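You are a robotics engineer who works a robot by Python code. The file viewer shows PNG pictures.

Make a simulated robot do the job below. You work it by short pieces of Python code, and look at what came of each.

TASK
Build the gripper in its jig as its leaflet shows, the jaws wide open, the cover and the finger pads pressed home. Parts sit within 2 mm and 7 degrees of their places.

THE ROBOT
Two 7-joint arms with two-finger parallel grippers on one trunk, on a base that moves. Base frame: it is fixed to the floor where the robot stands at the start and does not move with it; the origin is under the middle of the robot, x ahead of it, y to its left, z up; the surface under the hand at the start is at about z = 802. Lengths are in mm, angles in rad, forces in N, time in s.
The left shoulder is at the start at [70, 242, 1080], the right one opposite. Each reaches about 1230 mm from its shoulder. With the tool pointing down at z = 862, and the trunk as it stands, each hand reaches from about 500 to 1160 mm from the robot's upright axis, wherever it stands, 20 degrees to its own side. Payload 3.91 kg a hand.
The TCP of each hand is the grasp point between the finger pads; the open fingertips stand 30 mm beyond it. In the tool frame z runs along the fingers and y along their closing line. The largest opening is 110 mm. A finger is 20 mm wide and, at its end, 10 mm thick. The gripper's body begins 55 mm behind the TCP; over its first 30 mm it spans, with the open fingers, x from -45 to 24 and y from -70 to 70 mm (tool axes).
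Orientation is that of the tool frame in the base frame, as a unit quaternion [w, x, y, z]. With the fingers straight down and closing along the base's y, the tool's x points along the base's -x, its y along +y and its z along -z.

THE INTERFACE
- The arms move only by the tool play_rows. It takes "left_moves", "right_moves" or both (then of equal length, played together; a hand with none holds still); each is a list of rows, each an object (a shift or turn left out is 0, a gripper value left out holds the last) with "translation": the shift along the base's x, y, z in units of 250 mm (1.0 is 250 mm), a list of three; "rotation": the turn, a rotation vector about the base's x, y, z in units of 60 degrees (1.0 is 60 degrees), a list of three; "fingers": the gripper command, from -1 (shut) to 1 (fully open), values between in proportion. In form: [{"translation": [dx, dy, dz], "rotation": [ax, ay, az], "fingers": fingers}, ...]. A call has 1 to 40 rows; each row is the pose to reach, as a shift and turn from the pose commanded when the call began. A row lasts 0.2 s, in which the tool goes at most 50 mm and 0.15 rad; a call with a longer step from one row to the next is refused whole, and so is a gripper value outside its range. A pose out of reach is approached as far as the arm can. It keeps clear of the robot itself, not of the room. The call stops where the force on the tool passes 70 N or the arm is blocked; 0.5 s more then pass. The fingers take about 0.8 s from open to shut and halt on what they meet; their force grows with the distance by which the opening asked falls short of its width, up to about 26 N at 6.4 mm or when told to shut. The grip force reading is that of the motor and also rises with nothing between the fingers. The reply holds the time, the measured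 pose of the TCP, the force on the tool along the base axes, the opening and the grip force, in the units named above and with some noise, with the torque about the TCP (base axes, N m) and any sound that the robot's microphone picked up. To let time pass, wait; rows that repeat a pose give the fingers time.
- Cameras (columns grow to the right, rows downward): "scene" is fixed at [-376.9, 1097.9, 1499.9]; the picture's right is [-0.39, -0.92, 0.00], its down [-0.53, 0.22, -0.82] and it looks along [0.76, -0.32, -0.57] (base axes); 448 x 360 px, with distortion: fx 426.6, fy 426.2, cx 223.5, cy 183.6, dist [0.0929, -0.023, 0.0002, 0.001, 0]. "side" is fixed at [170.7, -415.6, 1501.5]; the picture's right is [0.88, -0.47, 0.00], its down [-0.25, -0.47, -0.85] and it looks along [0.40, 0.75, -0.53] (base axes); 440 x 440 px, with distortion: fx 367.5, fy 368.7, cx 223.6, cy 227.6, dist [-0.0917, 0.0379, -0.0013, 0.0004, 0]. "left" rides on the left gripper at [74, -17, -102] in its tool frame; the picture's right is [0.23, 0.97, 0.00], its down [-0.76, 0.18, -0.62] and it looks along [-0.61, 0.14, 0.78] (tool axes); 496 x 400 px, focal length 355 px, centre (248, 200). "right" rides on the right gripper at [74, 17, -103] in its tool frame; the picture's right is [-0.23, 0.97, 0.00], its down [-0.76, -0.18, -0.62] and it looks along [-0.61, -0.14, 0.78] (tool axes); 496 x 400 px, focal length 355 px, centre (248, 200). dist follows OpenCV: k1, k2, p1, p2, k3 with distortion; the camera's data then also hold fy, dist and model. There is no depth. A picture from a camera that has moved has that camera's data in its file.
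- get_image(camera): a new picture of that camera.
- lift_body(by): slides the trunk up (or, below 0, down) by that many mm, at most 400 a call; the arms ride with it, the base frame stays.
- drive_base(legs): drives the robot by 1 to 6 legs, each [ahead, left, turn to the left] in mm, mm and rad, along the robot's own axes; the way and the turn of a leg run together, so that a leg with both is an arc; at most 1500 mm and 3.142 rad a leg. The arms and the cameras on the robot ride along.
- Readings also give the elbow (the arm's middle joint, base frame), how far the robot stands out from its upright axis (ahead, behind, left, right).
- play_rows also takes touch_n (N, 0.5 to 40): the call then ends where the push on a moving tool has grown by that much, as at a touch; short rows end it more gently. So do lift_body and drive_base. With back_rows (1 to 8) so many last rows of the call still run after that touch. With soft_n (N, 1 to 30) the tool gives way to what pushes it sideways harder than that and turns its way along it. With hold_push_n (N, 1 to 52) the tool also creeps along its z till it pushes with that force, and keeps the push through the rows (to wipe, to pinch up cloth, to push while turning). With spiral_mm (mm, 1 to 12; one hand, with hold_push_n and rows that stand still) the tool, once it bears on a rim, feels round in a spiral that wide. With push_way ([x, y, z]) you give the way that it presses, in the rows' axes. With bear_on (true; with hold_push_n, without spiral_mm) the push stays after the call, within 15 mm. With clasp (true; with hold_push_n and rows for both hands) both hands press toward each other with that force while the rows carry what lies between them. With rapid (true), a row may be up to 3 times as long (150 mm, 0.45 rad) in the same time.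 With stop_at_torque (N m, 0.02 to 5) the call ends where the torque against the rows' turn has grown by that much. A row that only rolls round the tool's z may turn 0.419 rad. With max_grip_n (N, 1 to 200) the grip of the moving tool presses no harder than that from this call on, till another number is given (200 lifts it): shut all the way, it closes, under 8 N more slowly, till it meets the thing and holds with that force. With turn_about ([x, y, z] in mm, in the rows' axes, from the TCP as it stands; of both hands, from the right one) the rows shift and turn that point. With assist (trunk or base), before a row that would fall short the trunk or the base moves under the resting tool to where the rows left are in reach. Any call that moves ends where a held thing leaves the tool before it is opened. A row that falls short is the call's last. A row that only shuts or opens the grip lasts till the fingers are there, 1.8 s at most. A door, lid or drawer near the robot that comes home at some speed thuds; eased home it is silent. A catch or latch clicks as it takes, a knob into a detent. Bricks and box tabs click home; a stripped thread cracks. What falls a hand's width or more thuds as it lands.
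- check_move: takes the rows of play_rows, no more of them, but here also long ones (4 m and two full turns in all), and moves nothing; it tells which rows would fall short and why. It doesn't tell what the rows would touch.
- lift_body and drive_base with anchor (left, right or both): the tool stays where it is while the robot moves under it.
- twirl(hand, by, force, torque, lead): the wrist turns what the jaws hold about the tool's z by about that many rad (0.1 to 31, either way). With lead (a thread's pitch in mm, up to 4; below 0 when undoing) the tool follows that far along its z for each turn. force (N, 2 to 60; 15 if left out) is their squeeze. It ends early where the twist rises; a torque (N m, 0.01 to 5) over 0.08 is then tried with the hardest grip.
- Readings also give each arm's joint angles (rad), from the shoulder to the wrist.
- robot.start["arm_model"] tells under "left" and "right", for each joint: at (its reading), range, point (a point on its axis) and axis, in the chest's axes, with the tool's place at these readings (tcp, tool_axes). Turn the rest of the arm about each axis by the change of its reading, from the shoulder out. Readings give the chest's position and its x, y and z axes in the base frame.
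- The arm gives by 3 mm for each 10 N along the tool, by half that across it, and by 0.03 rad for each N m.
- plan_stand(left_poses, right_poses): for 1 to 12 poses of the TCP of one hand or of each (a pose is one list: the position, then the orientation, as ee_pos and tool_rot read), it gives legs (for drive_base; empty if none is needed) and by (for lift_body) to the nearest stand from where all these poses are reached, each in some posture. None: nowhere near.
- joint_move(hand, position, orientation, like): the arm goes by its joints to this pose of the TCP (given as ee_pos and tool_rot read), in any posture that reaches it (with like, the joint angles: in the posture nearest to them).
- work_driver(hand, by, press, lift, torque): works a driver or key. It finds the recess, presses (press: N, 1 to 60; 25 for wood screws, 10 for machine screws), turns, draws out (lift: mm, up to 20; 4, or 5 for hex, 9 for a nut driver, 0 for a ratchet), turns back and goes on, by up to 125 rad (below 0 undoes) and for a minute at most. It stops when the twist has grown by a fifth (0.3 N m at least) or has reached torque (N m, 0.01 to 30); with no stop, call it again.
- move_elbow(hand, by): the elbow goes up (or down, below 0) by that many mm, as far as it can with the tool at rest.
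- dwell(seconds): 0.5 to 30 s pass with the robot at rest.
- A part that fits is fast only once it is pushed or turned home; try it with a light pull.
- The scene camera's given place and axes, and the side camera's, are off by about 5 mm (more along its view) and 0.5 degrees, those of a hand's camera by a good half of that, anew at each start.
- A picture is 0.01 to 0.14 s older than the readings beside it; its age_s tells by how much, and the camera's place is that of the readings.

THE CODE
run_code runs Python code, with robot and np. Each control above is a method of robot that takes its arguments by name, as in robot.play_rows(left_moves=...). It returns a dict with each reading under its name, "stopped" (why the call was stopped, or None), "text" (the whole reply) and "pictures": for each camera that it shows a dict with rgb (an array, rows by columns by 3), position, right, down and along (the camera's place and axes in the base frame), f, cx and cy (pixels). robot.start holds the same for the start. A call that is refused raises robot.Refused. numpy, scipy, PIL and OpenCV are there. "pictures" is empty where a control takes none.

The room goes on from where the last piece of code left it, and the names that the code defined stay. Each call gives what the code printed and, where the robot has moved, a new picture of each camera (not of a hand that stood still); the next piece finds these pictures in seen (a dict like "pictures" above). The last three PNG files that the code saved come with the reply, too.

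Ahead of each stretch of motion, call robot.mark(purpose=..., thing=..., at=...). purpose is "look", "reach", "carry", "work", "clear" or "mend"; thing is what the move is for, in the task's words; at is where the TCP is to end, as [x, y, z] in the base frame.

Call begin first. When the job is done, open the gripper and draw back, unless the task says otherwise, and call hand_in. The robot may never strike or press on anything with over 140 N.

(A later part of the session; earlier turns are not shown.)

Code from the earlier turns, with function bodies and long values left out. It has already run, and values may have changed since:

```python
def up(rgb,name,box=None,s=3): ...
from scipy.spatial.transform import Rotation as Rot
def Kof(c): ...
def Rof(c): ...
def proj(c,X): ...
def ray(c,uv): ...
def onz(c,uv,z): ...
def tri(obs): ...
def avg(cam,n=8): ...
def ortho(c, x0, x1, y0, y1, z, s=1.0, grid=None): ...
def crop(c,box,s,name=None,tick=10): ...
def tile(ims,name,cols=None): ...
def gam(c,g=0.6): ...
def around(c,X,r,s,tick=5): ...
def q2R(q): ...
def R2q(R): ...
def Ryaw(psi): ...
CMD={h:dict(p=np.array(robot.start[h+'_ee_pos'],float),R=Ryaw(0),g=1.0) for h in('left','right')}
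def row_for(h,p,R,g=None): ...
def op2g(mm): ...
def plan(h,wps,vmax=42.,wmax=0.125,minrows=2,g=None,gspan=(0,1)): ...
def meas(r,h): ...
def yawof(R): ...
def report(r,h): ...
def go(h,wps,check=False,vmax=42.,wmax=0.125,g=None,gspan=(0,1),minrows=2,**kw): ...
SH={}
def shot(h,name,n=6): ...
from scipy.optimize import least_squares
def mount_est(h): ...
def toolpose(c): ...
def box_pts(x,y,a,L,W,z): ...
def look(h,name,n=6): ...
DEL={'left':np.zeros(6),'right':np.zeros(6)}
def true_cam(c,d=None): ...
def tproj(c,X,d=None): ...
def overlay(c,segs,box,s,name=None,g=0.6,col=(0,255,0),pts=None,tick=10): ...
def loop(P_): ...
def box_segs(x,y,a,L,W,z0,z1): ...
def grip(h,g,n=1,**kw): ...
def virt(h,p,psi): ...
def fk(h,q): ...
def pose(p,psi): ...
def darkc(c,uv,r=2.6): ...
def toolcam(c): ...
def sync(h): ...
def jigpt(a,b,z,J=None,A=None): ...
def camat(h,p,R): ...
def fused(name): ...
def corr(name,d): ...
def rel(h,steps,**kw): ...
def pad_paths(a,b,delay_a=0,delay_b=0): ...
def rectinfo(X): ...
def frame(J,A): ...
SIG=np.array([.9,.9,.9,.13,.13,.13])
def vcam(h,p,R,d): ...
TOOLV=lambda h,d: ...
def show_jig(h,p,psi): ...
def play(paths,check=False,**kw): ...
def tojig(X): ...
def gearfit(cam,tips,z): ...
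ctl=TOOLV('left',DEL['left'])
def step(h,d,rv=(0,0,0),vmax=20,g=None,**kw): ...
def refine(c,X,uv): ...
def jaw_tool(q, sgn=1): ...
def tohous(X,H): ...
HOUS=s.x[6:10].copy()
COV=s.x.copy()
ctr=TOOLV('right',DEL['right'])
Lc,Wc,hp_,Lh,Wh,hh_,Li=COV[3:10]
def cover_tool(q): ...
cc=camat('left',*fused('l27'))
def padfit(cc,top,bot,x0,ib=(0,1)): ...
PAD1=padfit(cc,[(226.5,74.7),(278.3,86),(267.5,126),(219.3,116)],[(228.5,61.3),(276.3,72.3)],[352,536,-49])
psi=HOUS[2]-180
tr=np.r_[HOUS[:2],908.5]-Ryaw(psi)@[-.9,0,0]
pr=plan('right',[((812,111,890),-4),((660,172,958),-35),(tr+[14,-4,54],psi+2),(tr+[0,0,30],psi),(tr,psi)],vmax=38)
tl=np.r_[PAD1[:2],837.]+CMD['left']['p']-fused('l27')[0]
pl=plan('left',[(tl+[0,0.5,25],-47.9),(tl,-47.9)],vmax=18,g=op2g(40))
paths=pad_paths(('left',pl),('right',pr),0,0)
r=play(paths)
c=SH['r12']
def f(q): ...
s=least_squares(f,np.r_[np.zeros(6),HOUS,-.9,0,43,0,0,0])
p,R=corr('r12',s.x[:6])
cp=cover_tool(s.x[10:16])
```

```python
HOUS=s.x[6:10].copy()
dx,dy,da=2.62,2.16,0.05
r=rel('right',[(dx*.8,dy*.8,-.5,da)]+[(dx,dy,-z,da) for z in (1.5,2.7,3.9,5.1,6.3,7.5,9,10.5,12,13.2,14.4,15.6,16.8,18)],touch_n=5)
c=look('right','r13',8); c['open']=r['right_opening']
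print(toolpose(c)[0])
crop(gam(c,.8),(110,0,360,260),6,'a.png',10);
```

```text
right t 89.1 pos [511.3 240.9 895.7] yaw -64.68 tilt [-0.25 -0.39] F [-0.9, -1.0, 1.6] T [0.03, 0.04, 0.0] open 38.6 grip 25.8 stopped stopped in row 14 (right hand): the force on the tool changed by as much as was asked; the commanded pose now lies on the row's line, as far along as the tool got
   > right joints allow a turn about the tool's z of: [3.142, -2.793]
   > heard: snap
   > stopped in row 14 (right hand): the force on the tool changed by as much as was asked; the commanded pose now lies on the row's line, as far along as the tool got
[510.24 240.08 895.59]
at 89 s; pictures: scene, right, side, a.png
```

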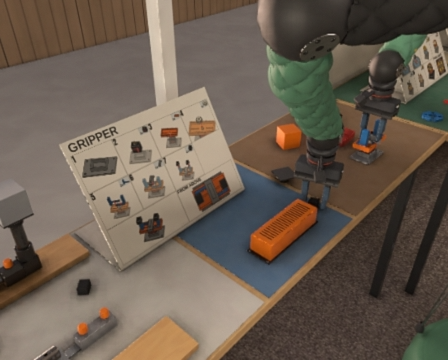

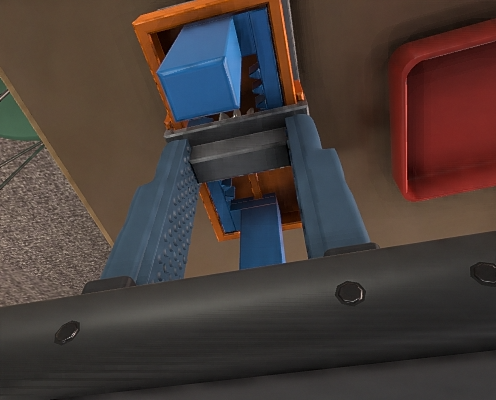

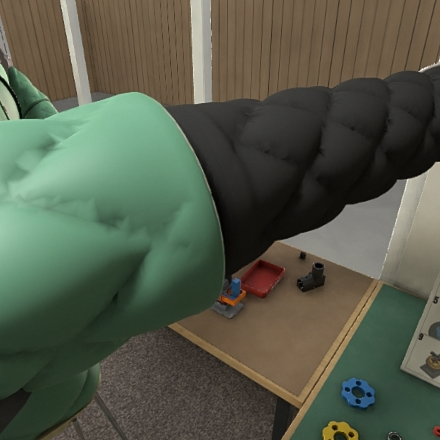

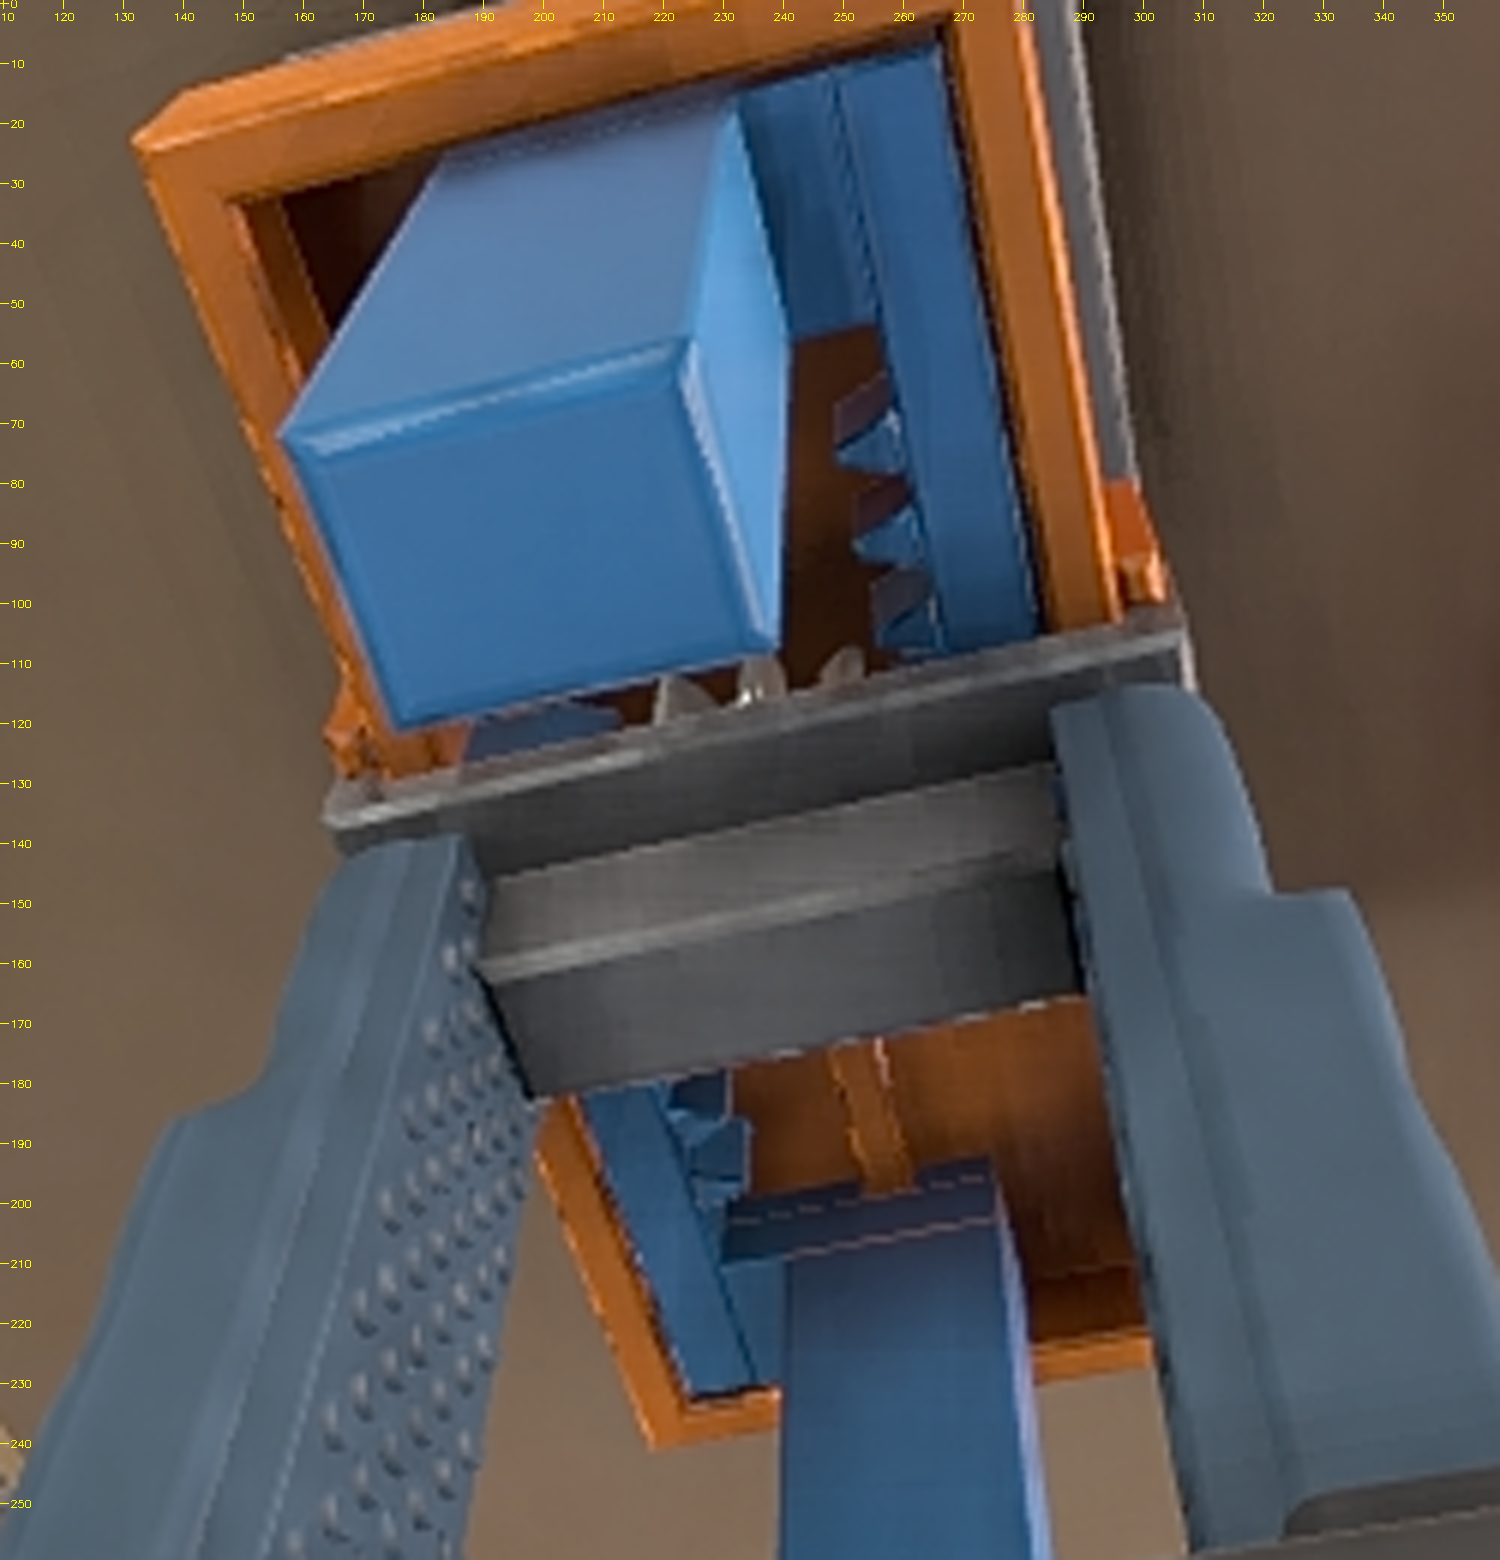

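```python
qc=s.x[10:16].copy()
def f(q):
    d=q[:6]; H=q[6:8]; ha=q[8]; zr=q[9]
    cc=camat('right',*corr('r13',d)); hp=frame(H,ha); HH=q[6:10]
    res=[(proj(cc,[hp(54.95,26,zr-.7),hp(-54.95,26,zr-.7),hp(50.35,21.35,zr-.7),hp(-50.35,21.35,zr-.7),hp(50.35,-21.35,zr-.7)])-[(131,23),(217.7,241.5),(148.7,33.3),(223.7,234.7),(266.7,3)]).ravel()/.6,
      (tohous(onz(cc,[(280.5,5),(296,98)],zr-.7),HH)[:,1]+26)/.25,(tohous(onz(cc,[(146.5,58),(164,105)],zr-.7),HH)[:,1]-26)/.25,
      d/SIG,(HH-HOUS)/[.7,.7,.5,.7]]
    return np.concatenate(res)
s=least_squares(f,np.r_[np.zeros(6),HOUS]); print(s.x); print(s.fun)
p,R=corr('r13',s.x[:6]); cp=cover_tool(qc); print(p,yawof(R))
print('cover underside',tohous([p+R@cp(a,b,9) for a,b in((0,0),(0,-30),(0,30))],s.x[6:10]))
cc=camat('right',p,R)
print('jaw B back',tohous(onz(cc,[(265.5,7.3),(234,15.3)],s.x[9]-.8),s.x[6:10]),'jaw A back',tohous(onz(cc,[(224.5,231.5),(238,230)],s.x[9]-.8),s.x[6:10]))
print('post B top',rectinfo(tohous(onz(cc,[(155.7,71.7),(224.3,55),(239.5,108),(175.3,121.7)],s.x[9]-9.5+55),s.x[6:10])))
def pad_tool(q):
    Rj=Rot.from_rotvec(np.radians(q[3:6])).as_matrix()
    return lambda a,b,z: q[:3]+Rj@np.array([-a,b,-z])
def padfit_tool(top,bot,A,B_,z0=34.5,H=19):
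    def f(q):
        pf=pad_tool(q); o=[(-1,-1),(-1,1),(1,1),(1,-1)]; A_,Bb,H_=q[6:9]
        return np.r_[np.concatenate([(proj(ctl,[pf(o[i][0]*A_/2,o[i][1]*Bb/2,H_)])[0]-u)/.5 for i,u in top.items()]),np.concatenate([(proj(ctl,[pf(o[i][0]*A_/2,o[i][1]*Bb/2,0)])[0]-u)/.5 for i,u in bot.items()]),q[3:5]/.3,(A_-A)/.5,(Bb-B_)/.5,(H_-H)/.7,(q[2]-z0)/1.]
    s=least_squares(f,[0,0,z0,0,0,0,A,B_,H]); print(s.x,s.fun); return s.x
PT=padfit_tool({0:(227.7,125),1:(297.7,141),3:(216.3,174.7)},{0:(229.7,102),1:(292.3,116.5)},21.5,25.5,35)
```

```text
[ -0.44  -1.19  -0.56   0.11   0.05   0.03 510.34 238.55 115.3  860.65]
[ 0.11 -0.1   0.34 -0.62  0.05  0.45  0.49 -1.63  0.61  0.51  1.29 -0.59 -2.13 -0.43 -0.49 -1.32 -0.62  0.85  0.41  0.26  0.38  1.03 -1.01  0.48]
[510.33 239.3  895.09] -64.59373702805986
cover underside [[ -0.16  -0.04   0.09]
 [ -0.39  29.96   0.23]
 [  0.08 -30.04  -0.04]]
jaw B back [[ 49.27 -20.6   -0.8 ]
 [ 49.27  -9.57  -0.8 ]] jaw A back [[-48.94  20.7   -0.8 ]
 [-49.44  13.53  -0.8 ]]
post B top (array([42.85, -0.3 , 45.5 ]), [17.69, 13.99, 18.0, 13.88], -179.21, -89.92)
[ 1.14  0.09 34.25  0.09  0.03  0.56 21.77 25.93 19.8 ] [-0.14  0.27 -0.35 -0.51 -0.1  -0.28  0.56  0.17  0.08  0.28  0.3   0.09  0.53  0.86  1.14 -0.75]
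at 89 s; pictures: none, as the robot has not moved
```

```python
HOUS=np.array([510.3,237.6,115.4,860.5])
robot.mark(purpose='clear',thing='cover',at=[690,20,1010])
cr,cl_=CMD['right'],CMD['left']
r=play({'right':[(cr['p'],cr['R'],op2g(56))]*2,'left':[(cl_['p'],cl_['R'],-1)]*2})
r2=r
c=look('right','r14',4); c['open']=r['right_opening']
crop(gam(c,.8),(110,0,360,260),5,'b.png',10);
print(r['left_opening'],r['left_finger_force'])
```

```text
right t 89.8 pos [511.4 240.4 895.7] yaw -64.68 tilt [-0.04  0.16] F [-0.4, 0.3, 0.0] T [0.0, 0.01, 0.01] open 55.8 grip 0.0 stopped None
   > left joints allow a turn about the tool's z of: [2.967, -2.967]
   > right joints allow a turn about the tool's z of: [3.142, -2.793]
left t 89.8 pos [351.4 533.3 838.2] yaw -47.80 tilt [ 0.07 -0.41] F [0.1, 0.6, 1.6] T [0.01, -0.03, 0.01] open 25.2 grip 26.1 stopped None
   > left joints allow a turn about the tool's z of: [2.967, -2.967]
   > right joints allow a turn about the tool's z of: [3.142, -2.793]
25.2 26.1
at 90 s; pictures: scene, right, left, side, b.png
```

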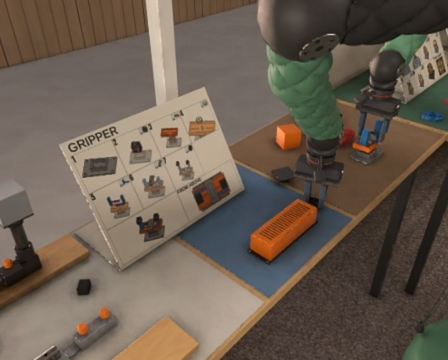

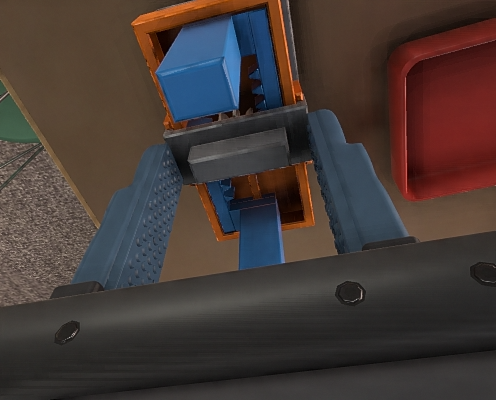

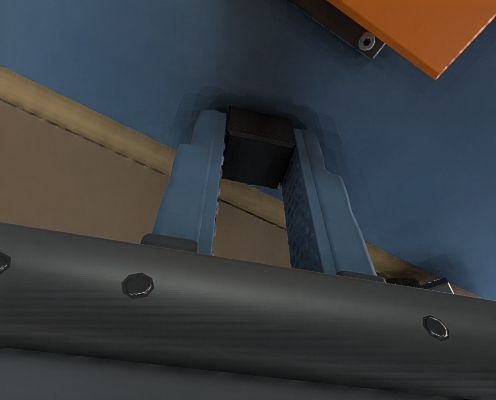

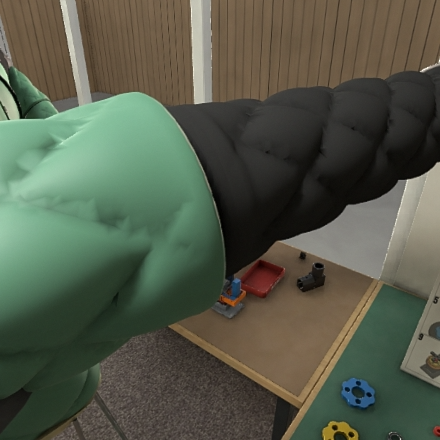

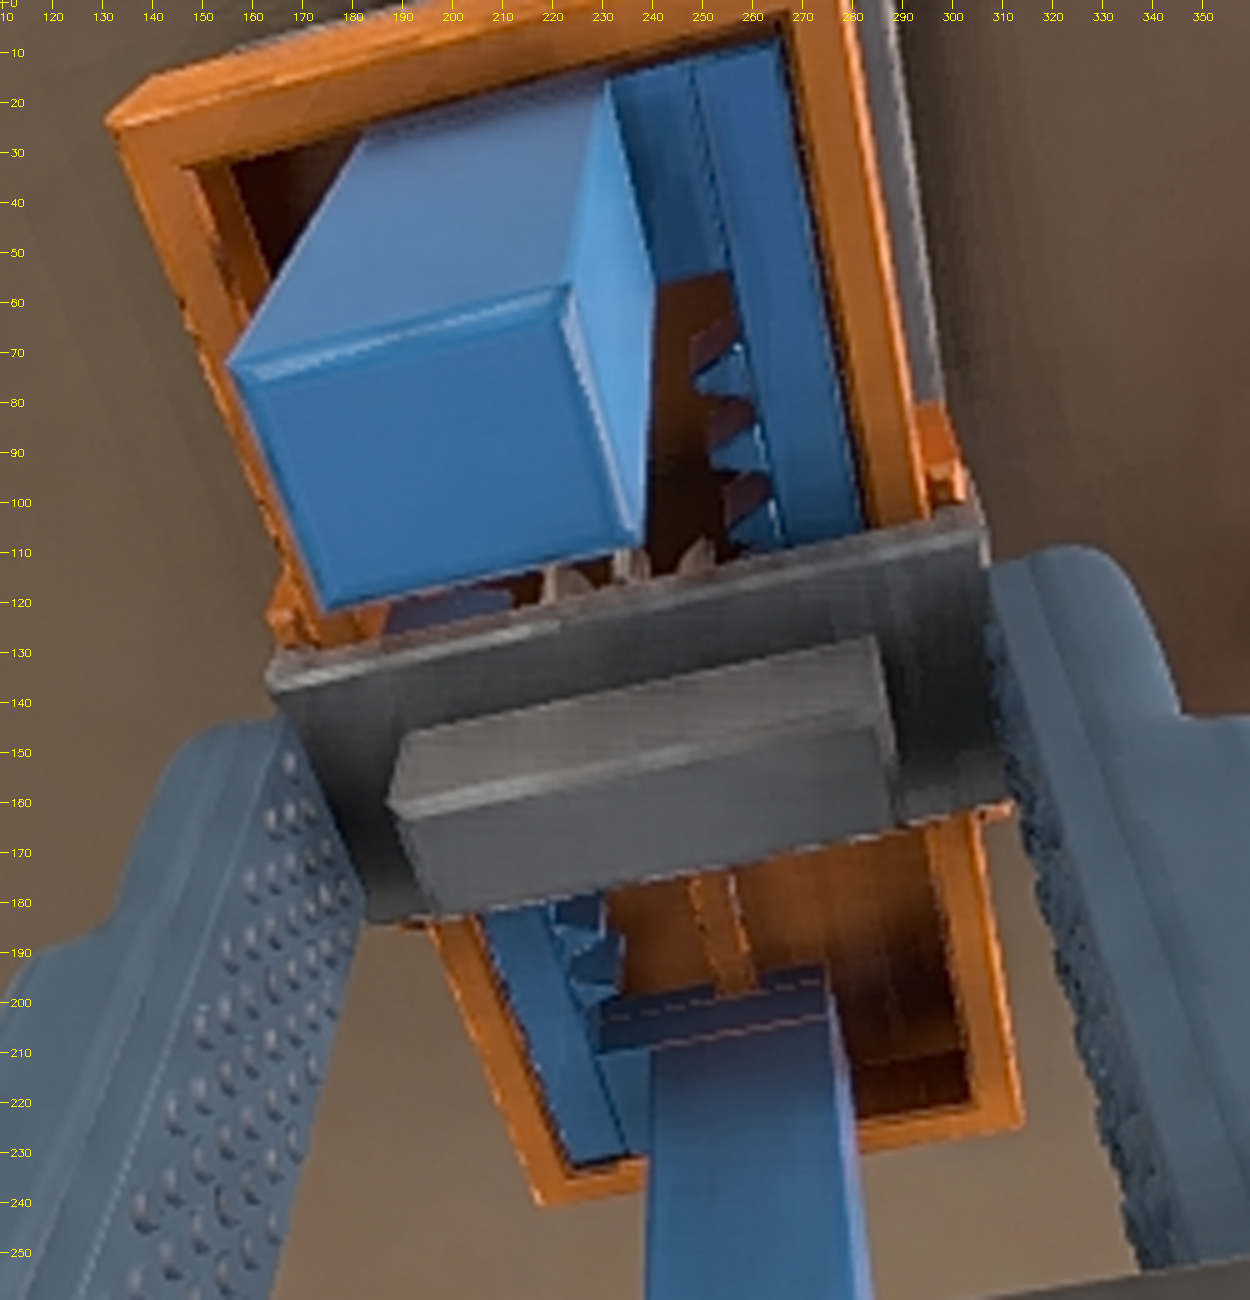

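```python
p0=CMD['right']['p'].copy()
pr=plan('right',[(p0+[0,0,50],-64.7),(p0+[25,-20,75],-62),((700,10,1020),-30)],vmax=42,g=op2g(80),gspan=(.4,1))
psi=HOUS[2]-180+.3
hp=frame(HOUS[:2],HOUS[2]); tl=hp(-42.4,0,947)-Ryaw(psi)@[1.1,0,0]
pl=plan('left',[((353,530,880),-48),((430,400,955),-56),(tl+[-12,26,18],psi+.5),(tl,psi)],vmax=40)
paths=pad_paths(('left',pl),('right',pr),3,0)
print([round(float(np.linalg.norm(a[0]-b[0]))) for a,b in zip(paths['left'],paths['right'])])
robot.mark(purpose='carry',thing='finger pad',at=[528.5,199,924])
r=play(paths)
c=look('left','l29',8); c['open']=r['left_opening']
print(toolpose(c)[0],r['left_joint angles'],r['left_elbow'])
crop(gam(c,.55),(170,0,370,200),7,'a.png',10);
```

```text
[343, 355, 390, 420, 437, 440, 441, 441, 441, 433, 408, 371, 333, 296, 272, 265]
left t 94.1 pos [530.  197.3 946.8] yaw -64.27 tilt [ 0.07 -0.32] F [-0.3, 0.1, -0.1] T [0.0, -0.03, 0.0] open 25.2 grip 26.0 stopped None
   > left joints allow a turn about the tool's z of: [3.142, -3.142]
   > right joints allow a turn about the tool's z of: [4.363, -1.745]
right t 94.1 pos [ 699.5    8.8 1019.6] yaw -30.27 tilt [0.07 0.69] F [-0.2, -0.1, 0.4] T [0.02, 0.04, -0.03] open 79.7 grip 0.0 stopped None
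   > left joints allow a turn about the tool's z of: [3.142, -3.142]
   > right joints allow a turn about the tool's z of: [4.363, -1.745]
[530.05 197.44 945.97] [0.7, 0.918, -1.141, 2.255, 0.991, -1.637, 0.08] [310.5, 650.2, 1125.1]
at 94 s; pictures: scene, right, left, side, a.png
```

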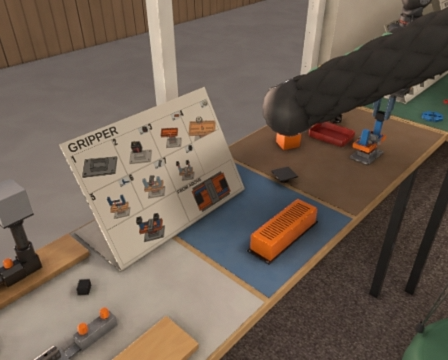

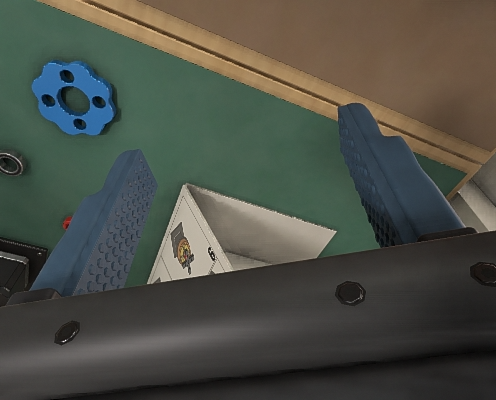

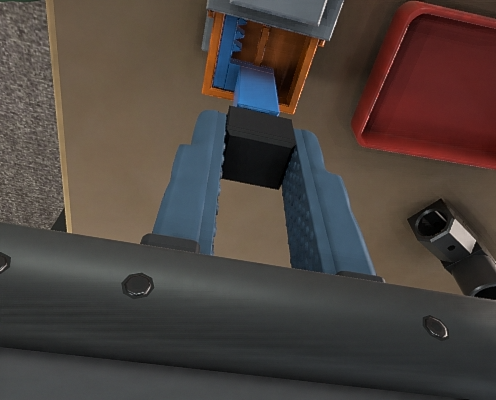

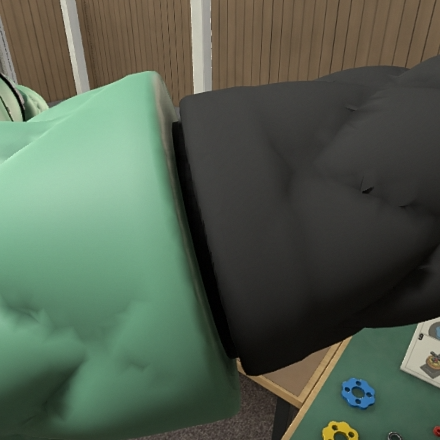

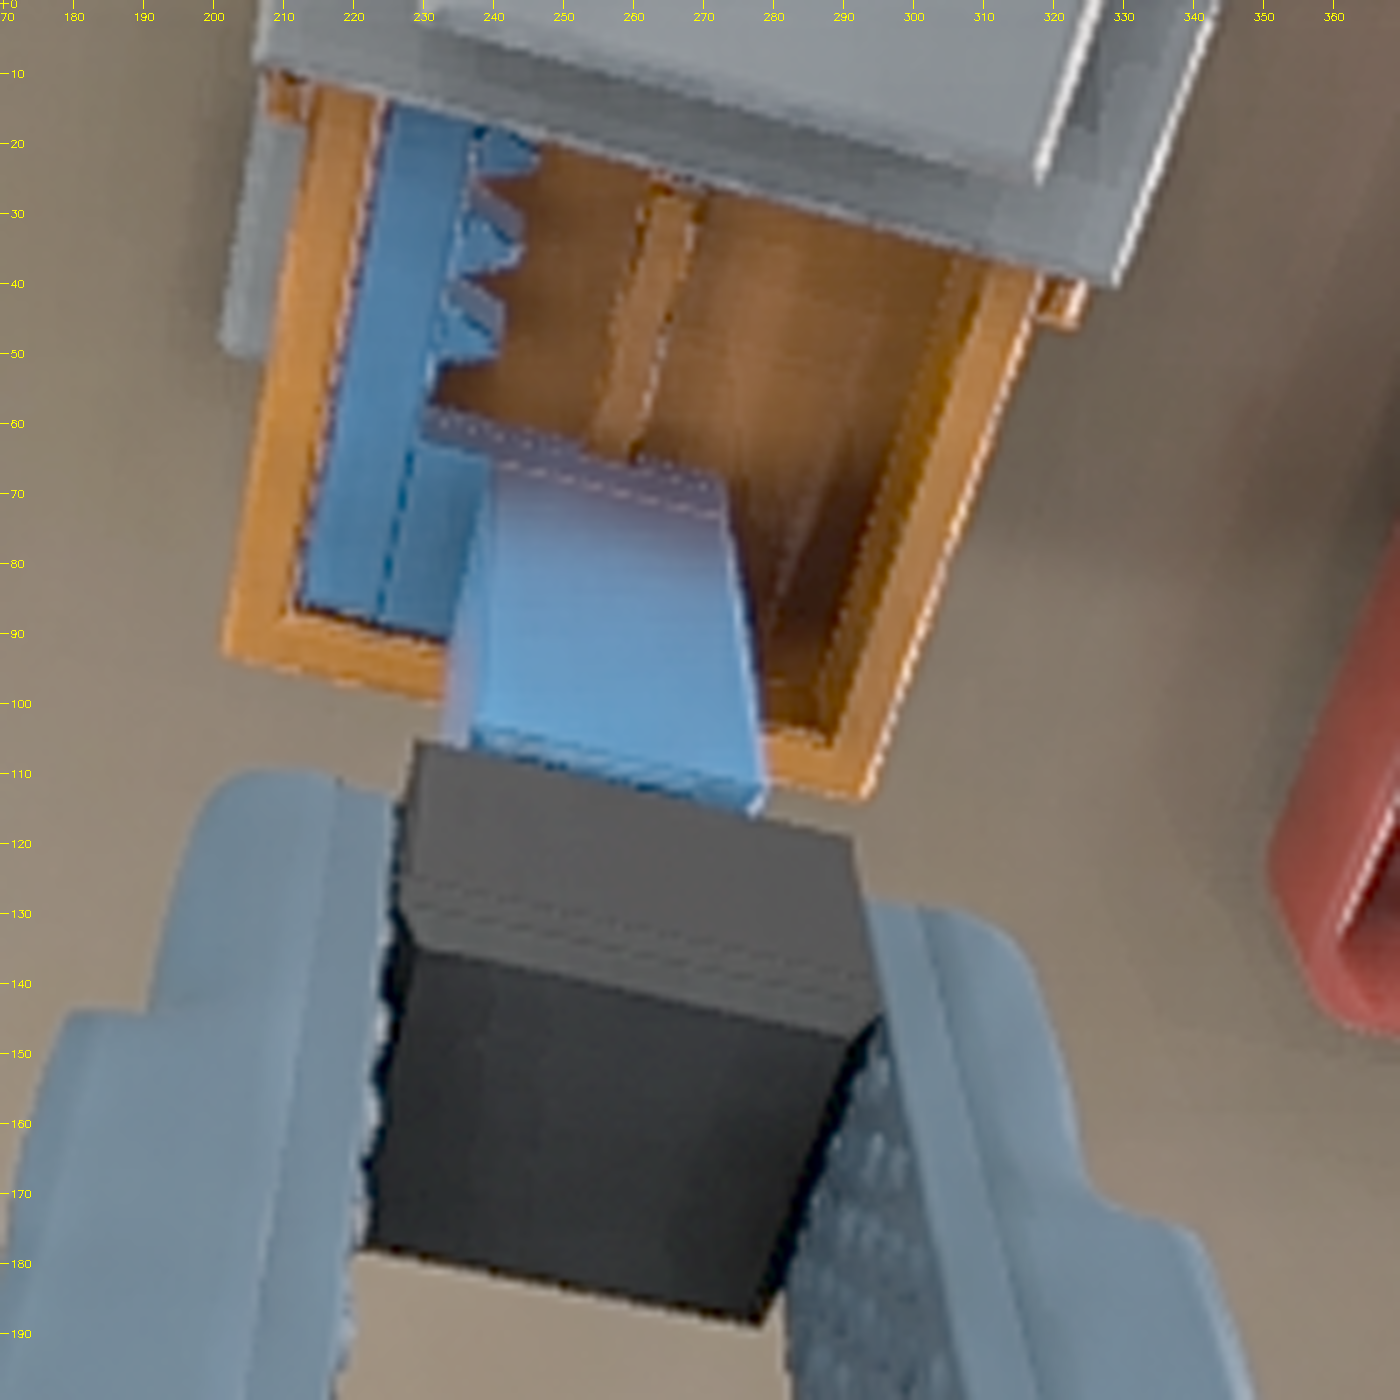

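```python
PT=padfit_tool({0:(226.5,128),1:(296,144),2:(278.5,189.3)},{0:(228.7,105),1:(291.3,119.3)},21.9,25.95,34.3,19.6)
def f(q):
    d=q[:6]; H=q[6:8]; ha=q[8]; zr=q[9]; a0,b0,ya=q[10:13]; Hh=q[13]
    cc=camat('left',*corr('l29',d)); hp=frame(H,ha); HH=q[6:10]; jp=frame(hp(a0,b0,0)[:2],ha+ya); zf=zr-9.45
    res=[(proj(cc,[hp(-54.95,26,zr-.7),hp(-54.95,-26,zr-.7),hp(-50.35,21.35,zr-.7),hp(-50.35,-21.35,zr-.7)])-[(200.8,93.3),(293.5,114),(211.5,86.7),(288.5,106)]).ravel()/.6,
      (proj(cc,[jp(7,9,zf+Hh),jp(7,-9,zf+Hh),jp(7,9,zf+9),jp(7,-9,zf+9),jp(7,-9,zf),jp(-7,20.85,zf+8.6)])-[(237.3,103),(279.7,112),(239.7,65.5),(273,73.3),(273,66.5),(212.7,85.5)]).ravel()/.5,
      (proj(cc,[hp(-13,30,zr+2.7),hp(-13,-30,zr+2.7)])-[(205.7,8.3),(329.3,40.7)]).ravel()/.8,
      d/SIG,(HH-HOUS)/[.7,.7,.5,.7],[(a0+42.4)/1,b0/.4,ya/.5,(Hh-55)/.5]]
    return np.concatenate(res)
s=least_squares(f,np.r_[np.zeros(6),HOUS,-42.4,0,0,55]); print(s.x); print(s.fun)
p,R=corr('l29',s.x[:6]); pf=pad_tool(PT); print(p,yawof(R))
X=tohous([p+R@pf(a,b,0) for a,b in((0,0),(0,-10),(0,10))],s.x[6:10]); print(X,'post',s.x[10:13],'gap',X[0,2]-(s.x[13]+.8-9.45),'pad yaw',np.degrees(np.arctan2(-(X[1,0]-X[2,0]),X[1,1]-X[2,1])))
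```

```text
[-0.14 -0.07 34.37  0.03  0.07  0.75 21.64 26.04 19.71] [-0.24  0.03  0.03 -0.55  0.22  0.35  0.4  -0.25 -0.39  0.49  0.11  0.24 -0.51  0.18  0.15  0.07]
[  0.25  -0.39  -0.65  -0.    -0.08  -0.01 510.15 237.84 115.51 860.89 -42.31   0.09   0.36  55.2 ]
[ 1.05  0.   -0.15  0.65 -0.2   0.81 -0.92 -1.66 -0.25 -0.53 -0.77  0.22  0.33 -0.87  1.52 -0.35 -0.16  1.46 -0.31  0.31  0.28 -0.04 -0.27  0.12  0.28 -0.44
 -0.72 -0.   -0.58 -0.06 -0.22  0.34  0.22  0.56  0.09  0.22  0.72  0.41]
[530.28 196.98 945.74] -64.27764589829903
[[-45.92  -0.46  50.48]
 [-45.82   9.54  50.5 ]
 [-46.01 -10.46  50.47]] post [-42.31   0.09   0.36] gap 3.9279729291167342 pad yaw -0.541165583893304
at 94 s; pictures: none, as the robot has not moved
```

```python
HOUS=s.x[6:10].copy()
dx,dy,da=-2.05,3.01,0.9
r=rel('left',[(dx*.8,dy*.8,-.2,da*.8)]+[(dx,dy,-z,da) for z in (1,2,3.1,4.2,5.4,6.8,8.5,10.5,12.5,14.5,16.5,18,19.3,20.6,21.9,23.2,24.5,25.8,27)],touch_n=6)
c=look('left','l30',8); c['open']=r['left_opening']
print(toolpose(c)[0])
crop(gam(c,.55),(170,0,370,200),7,'a.png',10);
```

```text
left t 96.5 pos [528.1 201.  939.5] yaw -63.34 tilt [ 0.09 -0.73] F [0.7, 0.1, 0.6] T [0.02, 0.0, -0.01] open 25.2 grip 25.7 stopped stopped in row 9 (left hand): the force on the tool changed by as much as was asked; the commanded pose now lies on the row's line, as far along as the tool got
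   > left joints allow a turn about the tool's z of: [3.142, -3.142]
   > stopped in row 9 (left hand): the force on the tool changed by as much as was asked; the commanded pose now lies on the row's line, as far along as the tool got
[526.76 201.61 939.11]
at 96 s; pictures: scene, left, side, a.png
```

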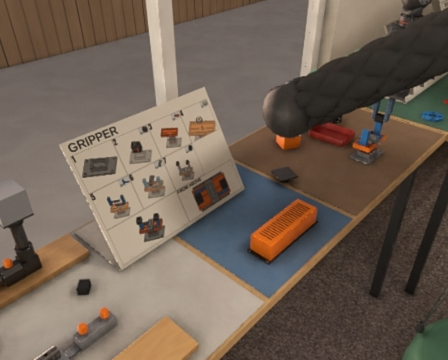

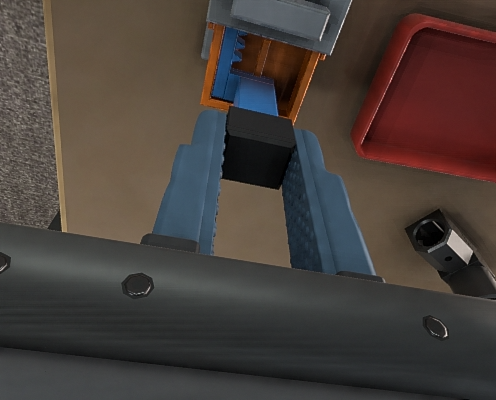

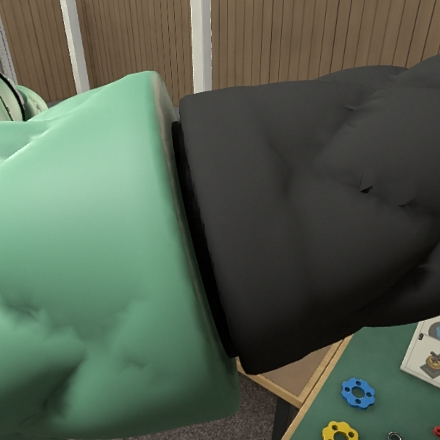

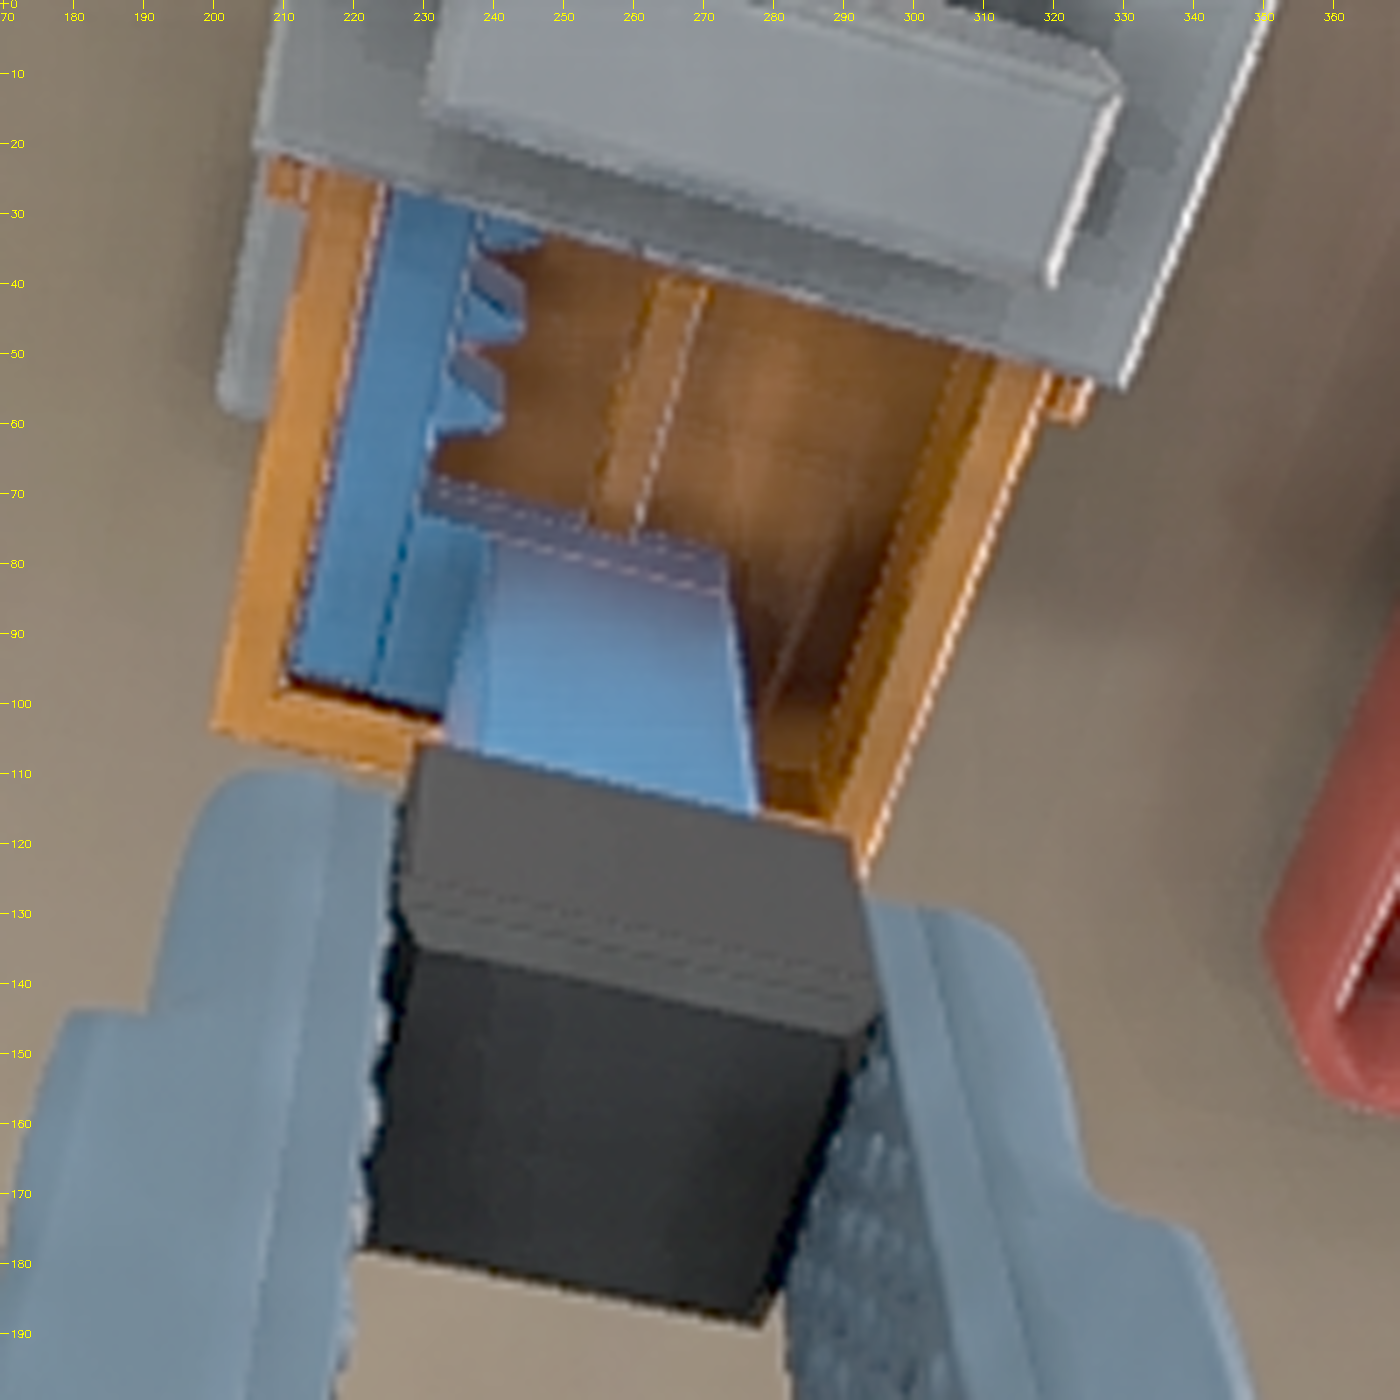

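```python
def f(q):
    d=q[:6]; H=q[6:8]; ha=q[8]; zr=q[9]; a0,b0,ya=q[10:13]; ta,tb,ja=q[13:16]
    cc=camat('left',*corr('l30',d))
    Rh=Rot.from_euler('z',ha,degrees=True).as_matrix()@Rot.from_euler('xy',[ta,tb],degrees=True).as_matrix()
    hp=lambda a,b,z: np.r_[H,zr]+Rh@np.array([a,b,z])
    Rj=Rot.from_euler('zy',[ya,ja],degrees=True).as_matrix()
    jp=lambda a,b,z: hp(*(np.array([a0,b0,-9.45])+Rj@np.array([a,b,z])))
    def online(uv,A,B_):
        u=proj(cc,[A,B_]); t=(u[1]-u[0])/np.linalg.norm(u[1]-u[0]); return [np.array([-t[1],t[0]])@(np.array(x)-u[0]) for x in uv]
    res=[(proj(cc,[hp(-54.95,26,-.7),hp(-50.35,21.35,-.7)])-[(199.3,104),(209.7,97.7)]).ravel()/.6,
      np.array(online([(317.5,61),(293.3,125)],hp(-54.95,-26,-.7),hp(0,-26,-.7)))/.5,np.array(online([(213,33),(202,90)],hp(-54.95,26,-.7),hp(0,26,-.7)))/.5,
      (proj(cc,[jp(7,9,9),jp(7,-9,9),jp(7,-9,0),jp(-7,20.85,8.6)])-[(239.7,76.3),(273.2,84.7),(273,78),(211,95.7)]).ravel()/.5,
      np.array(online([(277.9,115.5)],jp(7,-9,9),jp(7,-9,55)))/.4,np.array(online([(238,106.5)],jp(7,9,9),jp(7,9,55)))/.8,
      (proj(cc,[hp(-13,30,2.7),hp(-13,-30,2.7),hp(-6,-20,14.4),hp(6,-20,14.4)])-[(205.7,20),(330.3,55.5),(320,41),(329.8,13)]).ravel()/.8,
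      (proj(cc,[jigpt(-49.2,31.2,806)])-[(201.3,58)]).ravel()/1.,
      d/SIG,(q[6:10]-HOUS)/[1,1,.5,.7],[(a0+42.3)/1,b0/.4,ya/.5,ta/1.5,tb/2,ja/1.5]]
    f.jp=jp; f.hp=hp; f.Rh=Rh
    return np.concatenate(res)
s=least_squares(f,np.r_[np.zeros(6),HOUS,-42.3,0,0,0,0,0]); print(s.x); print(f(s.x))
print(np.sqrt(np.diag(np.linalg.inv(s.jac.T@s.jac))))
p,R=corr('l30',s.x[:6]); print(p,yawof(R),np.degrees(R[:2,2]))
print('post top',tohous(f.jp(0,0,56),HOUS),'pad bottom',tohous(p+R@pf(0,0,0),HOUS))
a=gam(SH['l29'],.55); b=gam(SH['l30'],.55)
tile([crop(a,(195,70,300,130),7,tick=5),crop(b,(195,70,300,130),7,tick=5)],'a.png')
```

```text
[  0.75  -0.32  -0.05  -0.01  -0.04   0.03 510.29 238.09 115.29 861.   -41.91   0.07   0.12   0.42  -0.31   0.26]
[ 0.51 -0.06  0.22  0.71  0.54  0.77  0.39 -0.39 -0.38 -0.66  0.99  0.24 -0.37  0.57  0.4   0.01 -0.16 -0.43  0.1   0.06 -0.27 -0.42 -0.37  1.04  1.14 -0.97
  0.46  0.46  0.83 -0.36 -0.06 -0.11 -0.32  0.2   0.15  0.25 -0.44  0.15  0.39  0.18  0.24  0.28 -0.16  0.17]
[0.49 0.52 0.67 0.12 0.12 0.13 0.48 0.49 0.24 0.6  0.27 0.15 0.38 0.43 0.62 0.94]
[528.18 200.98 939.26] -63.252398848176725 [ 0.11 -0.76]
post top [[-41.74  -0.35  46.43]] pad bottom [[-41.6   -0.19  44.  ]]
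at 96 s; pictures: a.png
```

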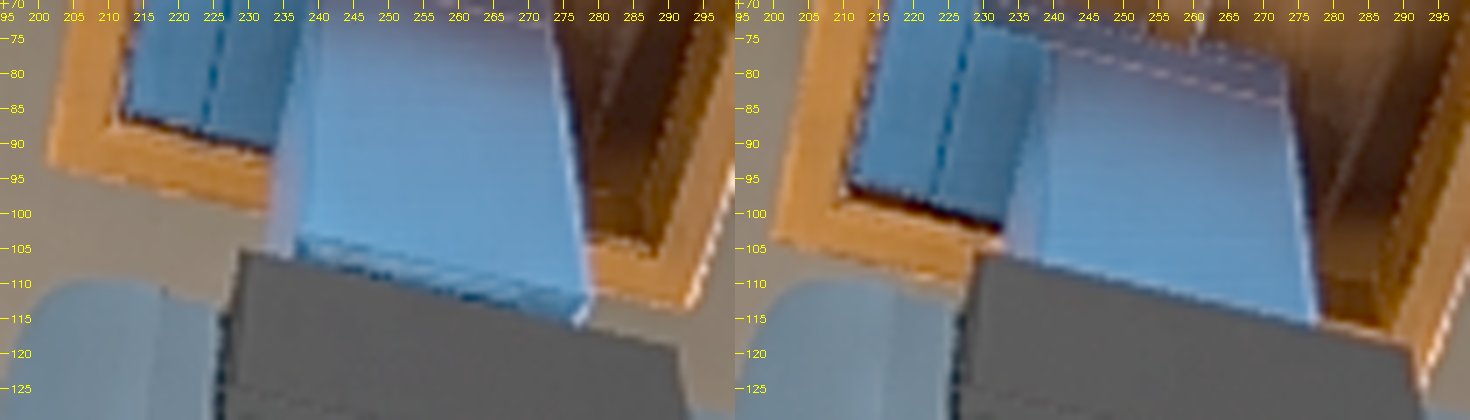

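```python
robot.mark(purpose='work',thing='finger pad',at=[528.6,200,924])
def rel2(h,steps,rv,**kw):
    c=CMD[h]
    pth=[(c['p']+np.array(s_[:3],float),Rot.from_rotvec(np.radians(rv)*s_[3]).as_matrix()@c['R'],None) for s_ in steps]
    return play({h:pth},**kw)
ad=np.array([-.428,.904]); sh=-0.7*ad+[0,-.3]
steps=[(sh[0]*min(1,(k+1)/3),sh[1]*min(1,(k+1)/3),-1.3*(k+1),min(1,(k+1)/3)) for k in range(17)]
r=rel2('left',steps,np.array([.5,0,-.4]),touch_n=14)
c=look('left','l31',8); c['open']=r['left_opening']
print(toolpose(c)[0])
crop(gam(c,.55),(170,0,370,200),7,'a.png',10);
```

```text
left t 100.6 pos [528.  200.2 925.2] yaw -63.76 tilt [0.02 0.26] F [0.1, -0.2, 2.2] T [-0.02, 0.0, 0.02] open 25.2 grip 25.5 stopped stopped in row 17 (left hand): the force on the tool changed by as much as was asked; the commanded pose now lies on the row's line, as far along as the tool got
   > left joints allow a turn about the tool's z of: [3.142, -3.316]
   > heard: snap
   > stopped in row 17 (left hand): the force on the tool changed by as much as was asked; the commanded pose now lies on the row's line, as far along as the tool got
[527.81 199.32 923.53]
at 101 s; pictures: scene, left, side, a.png
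```

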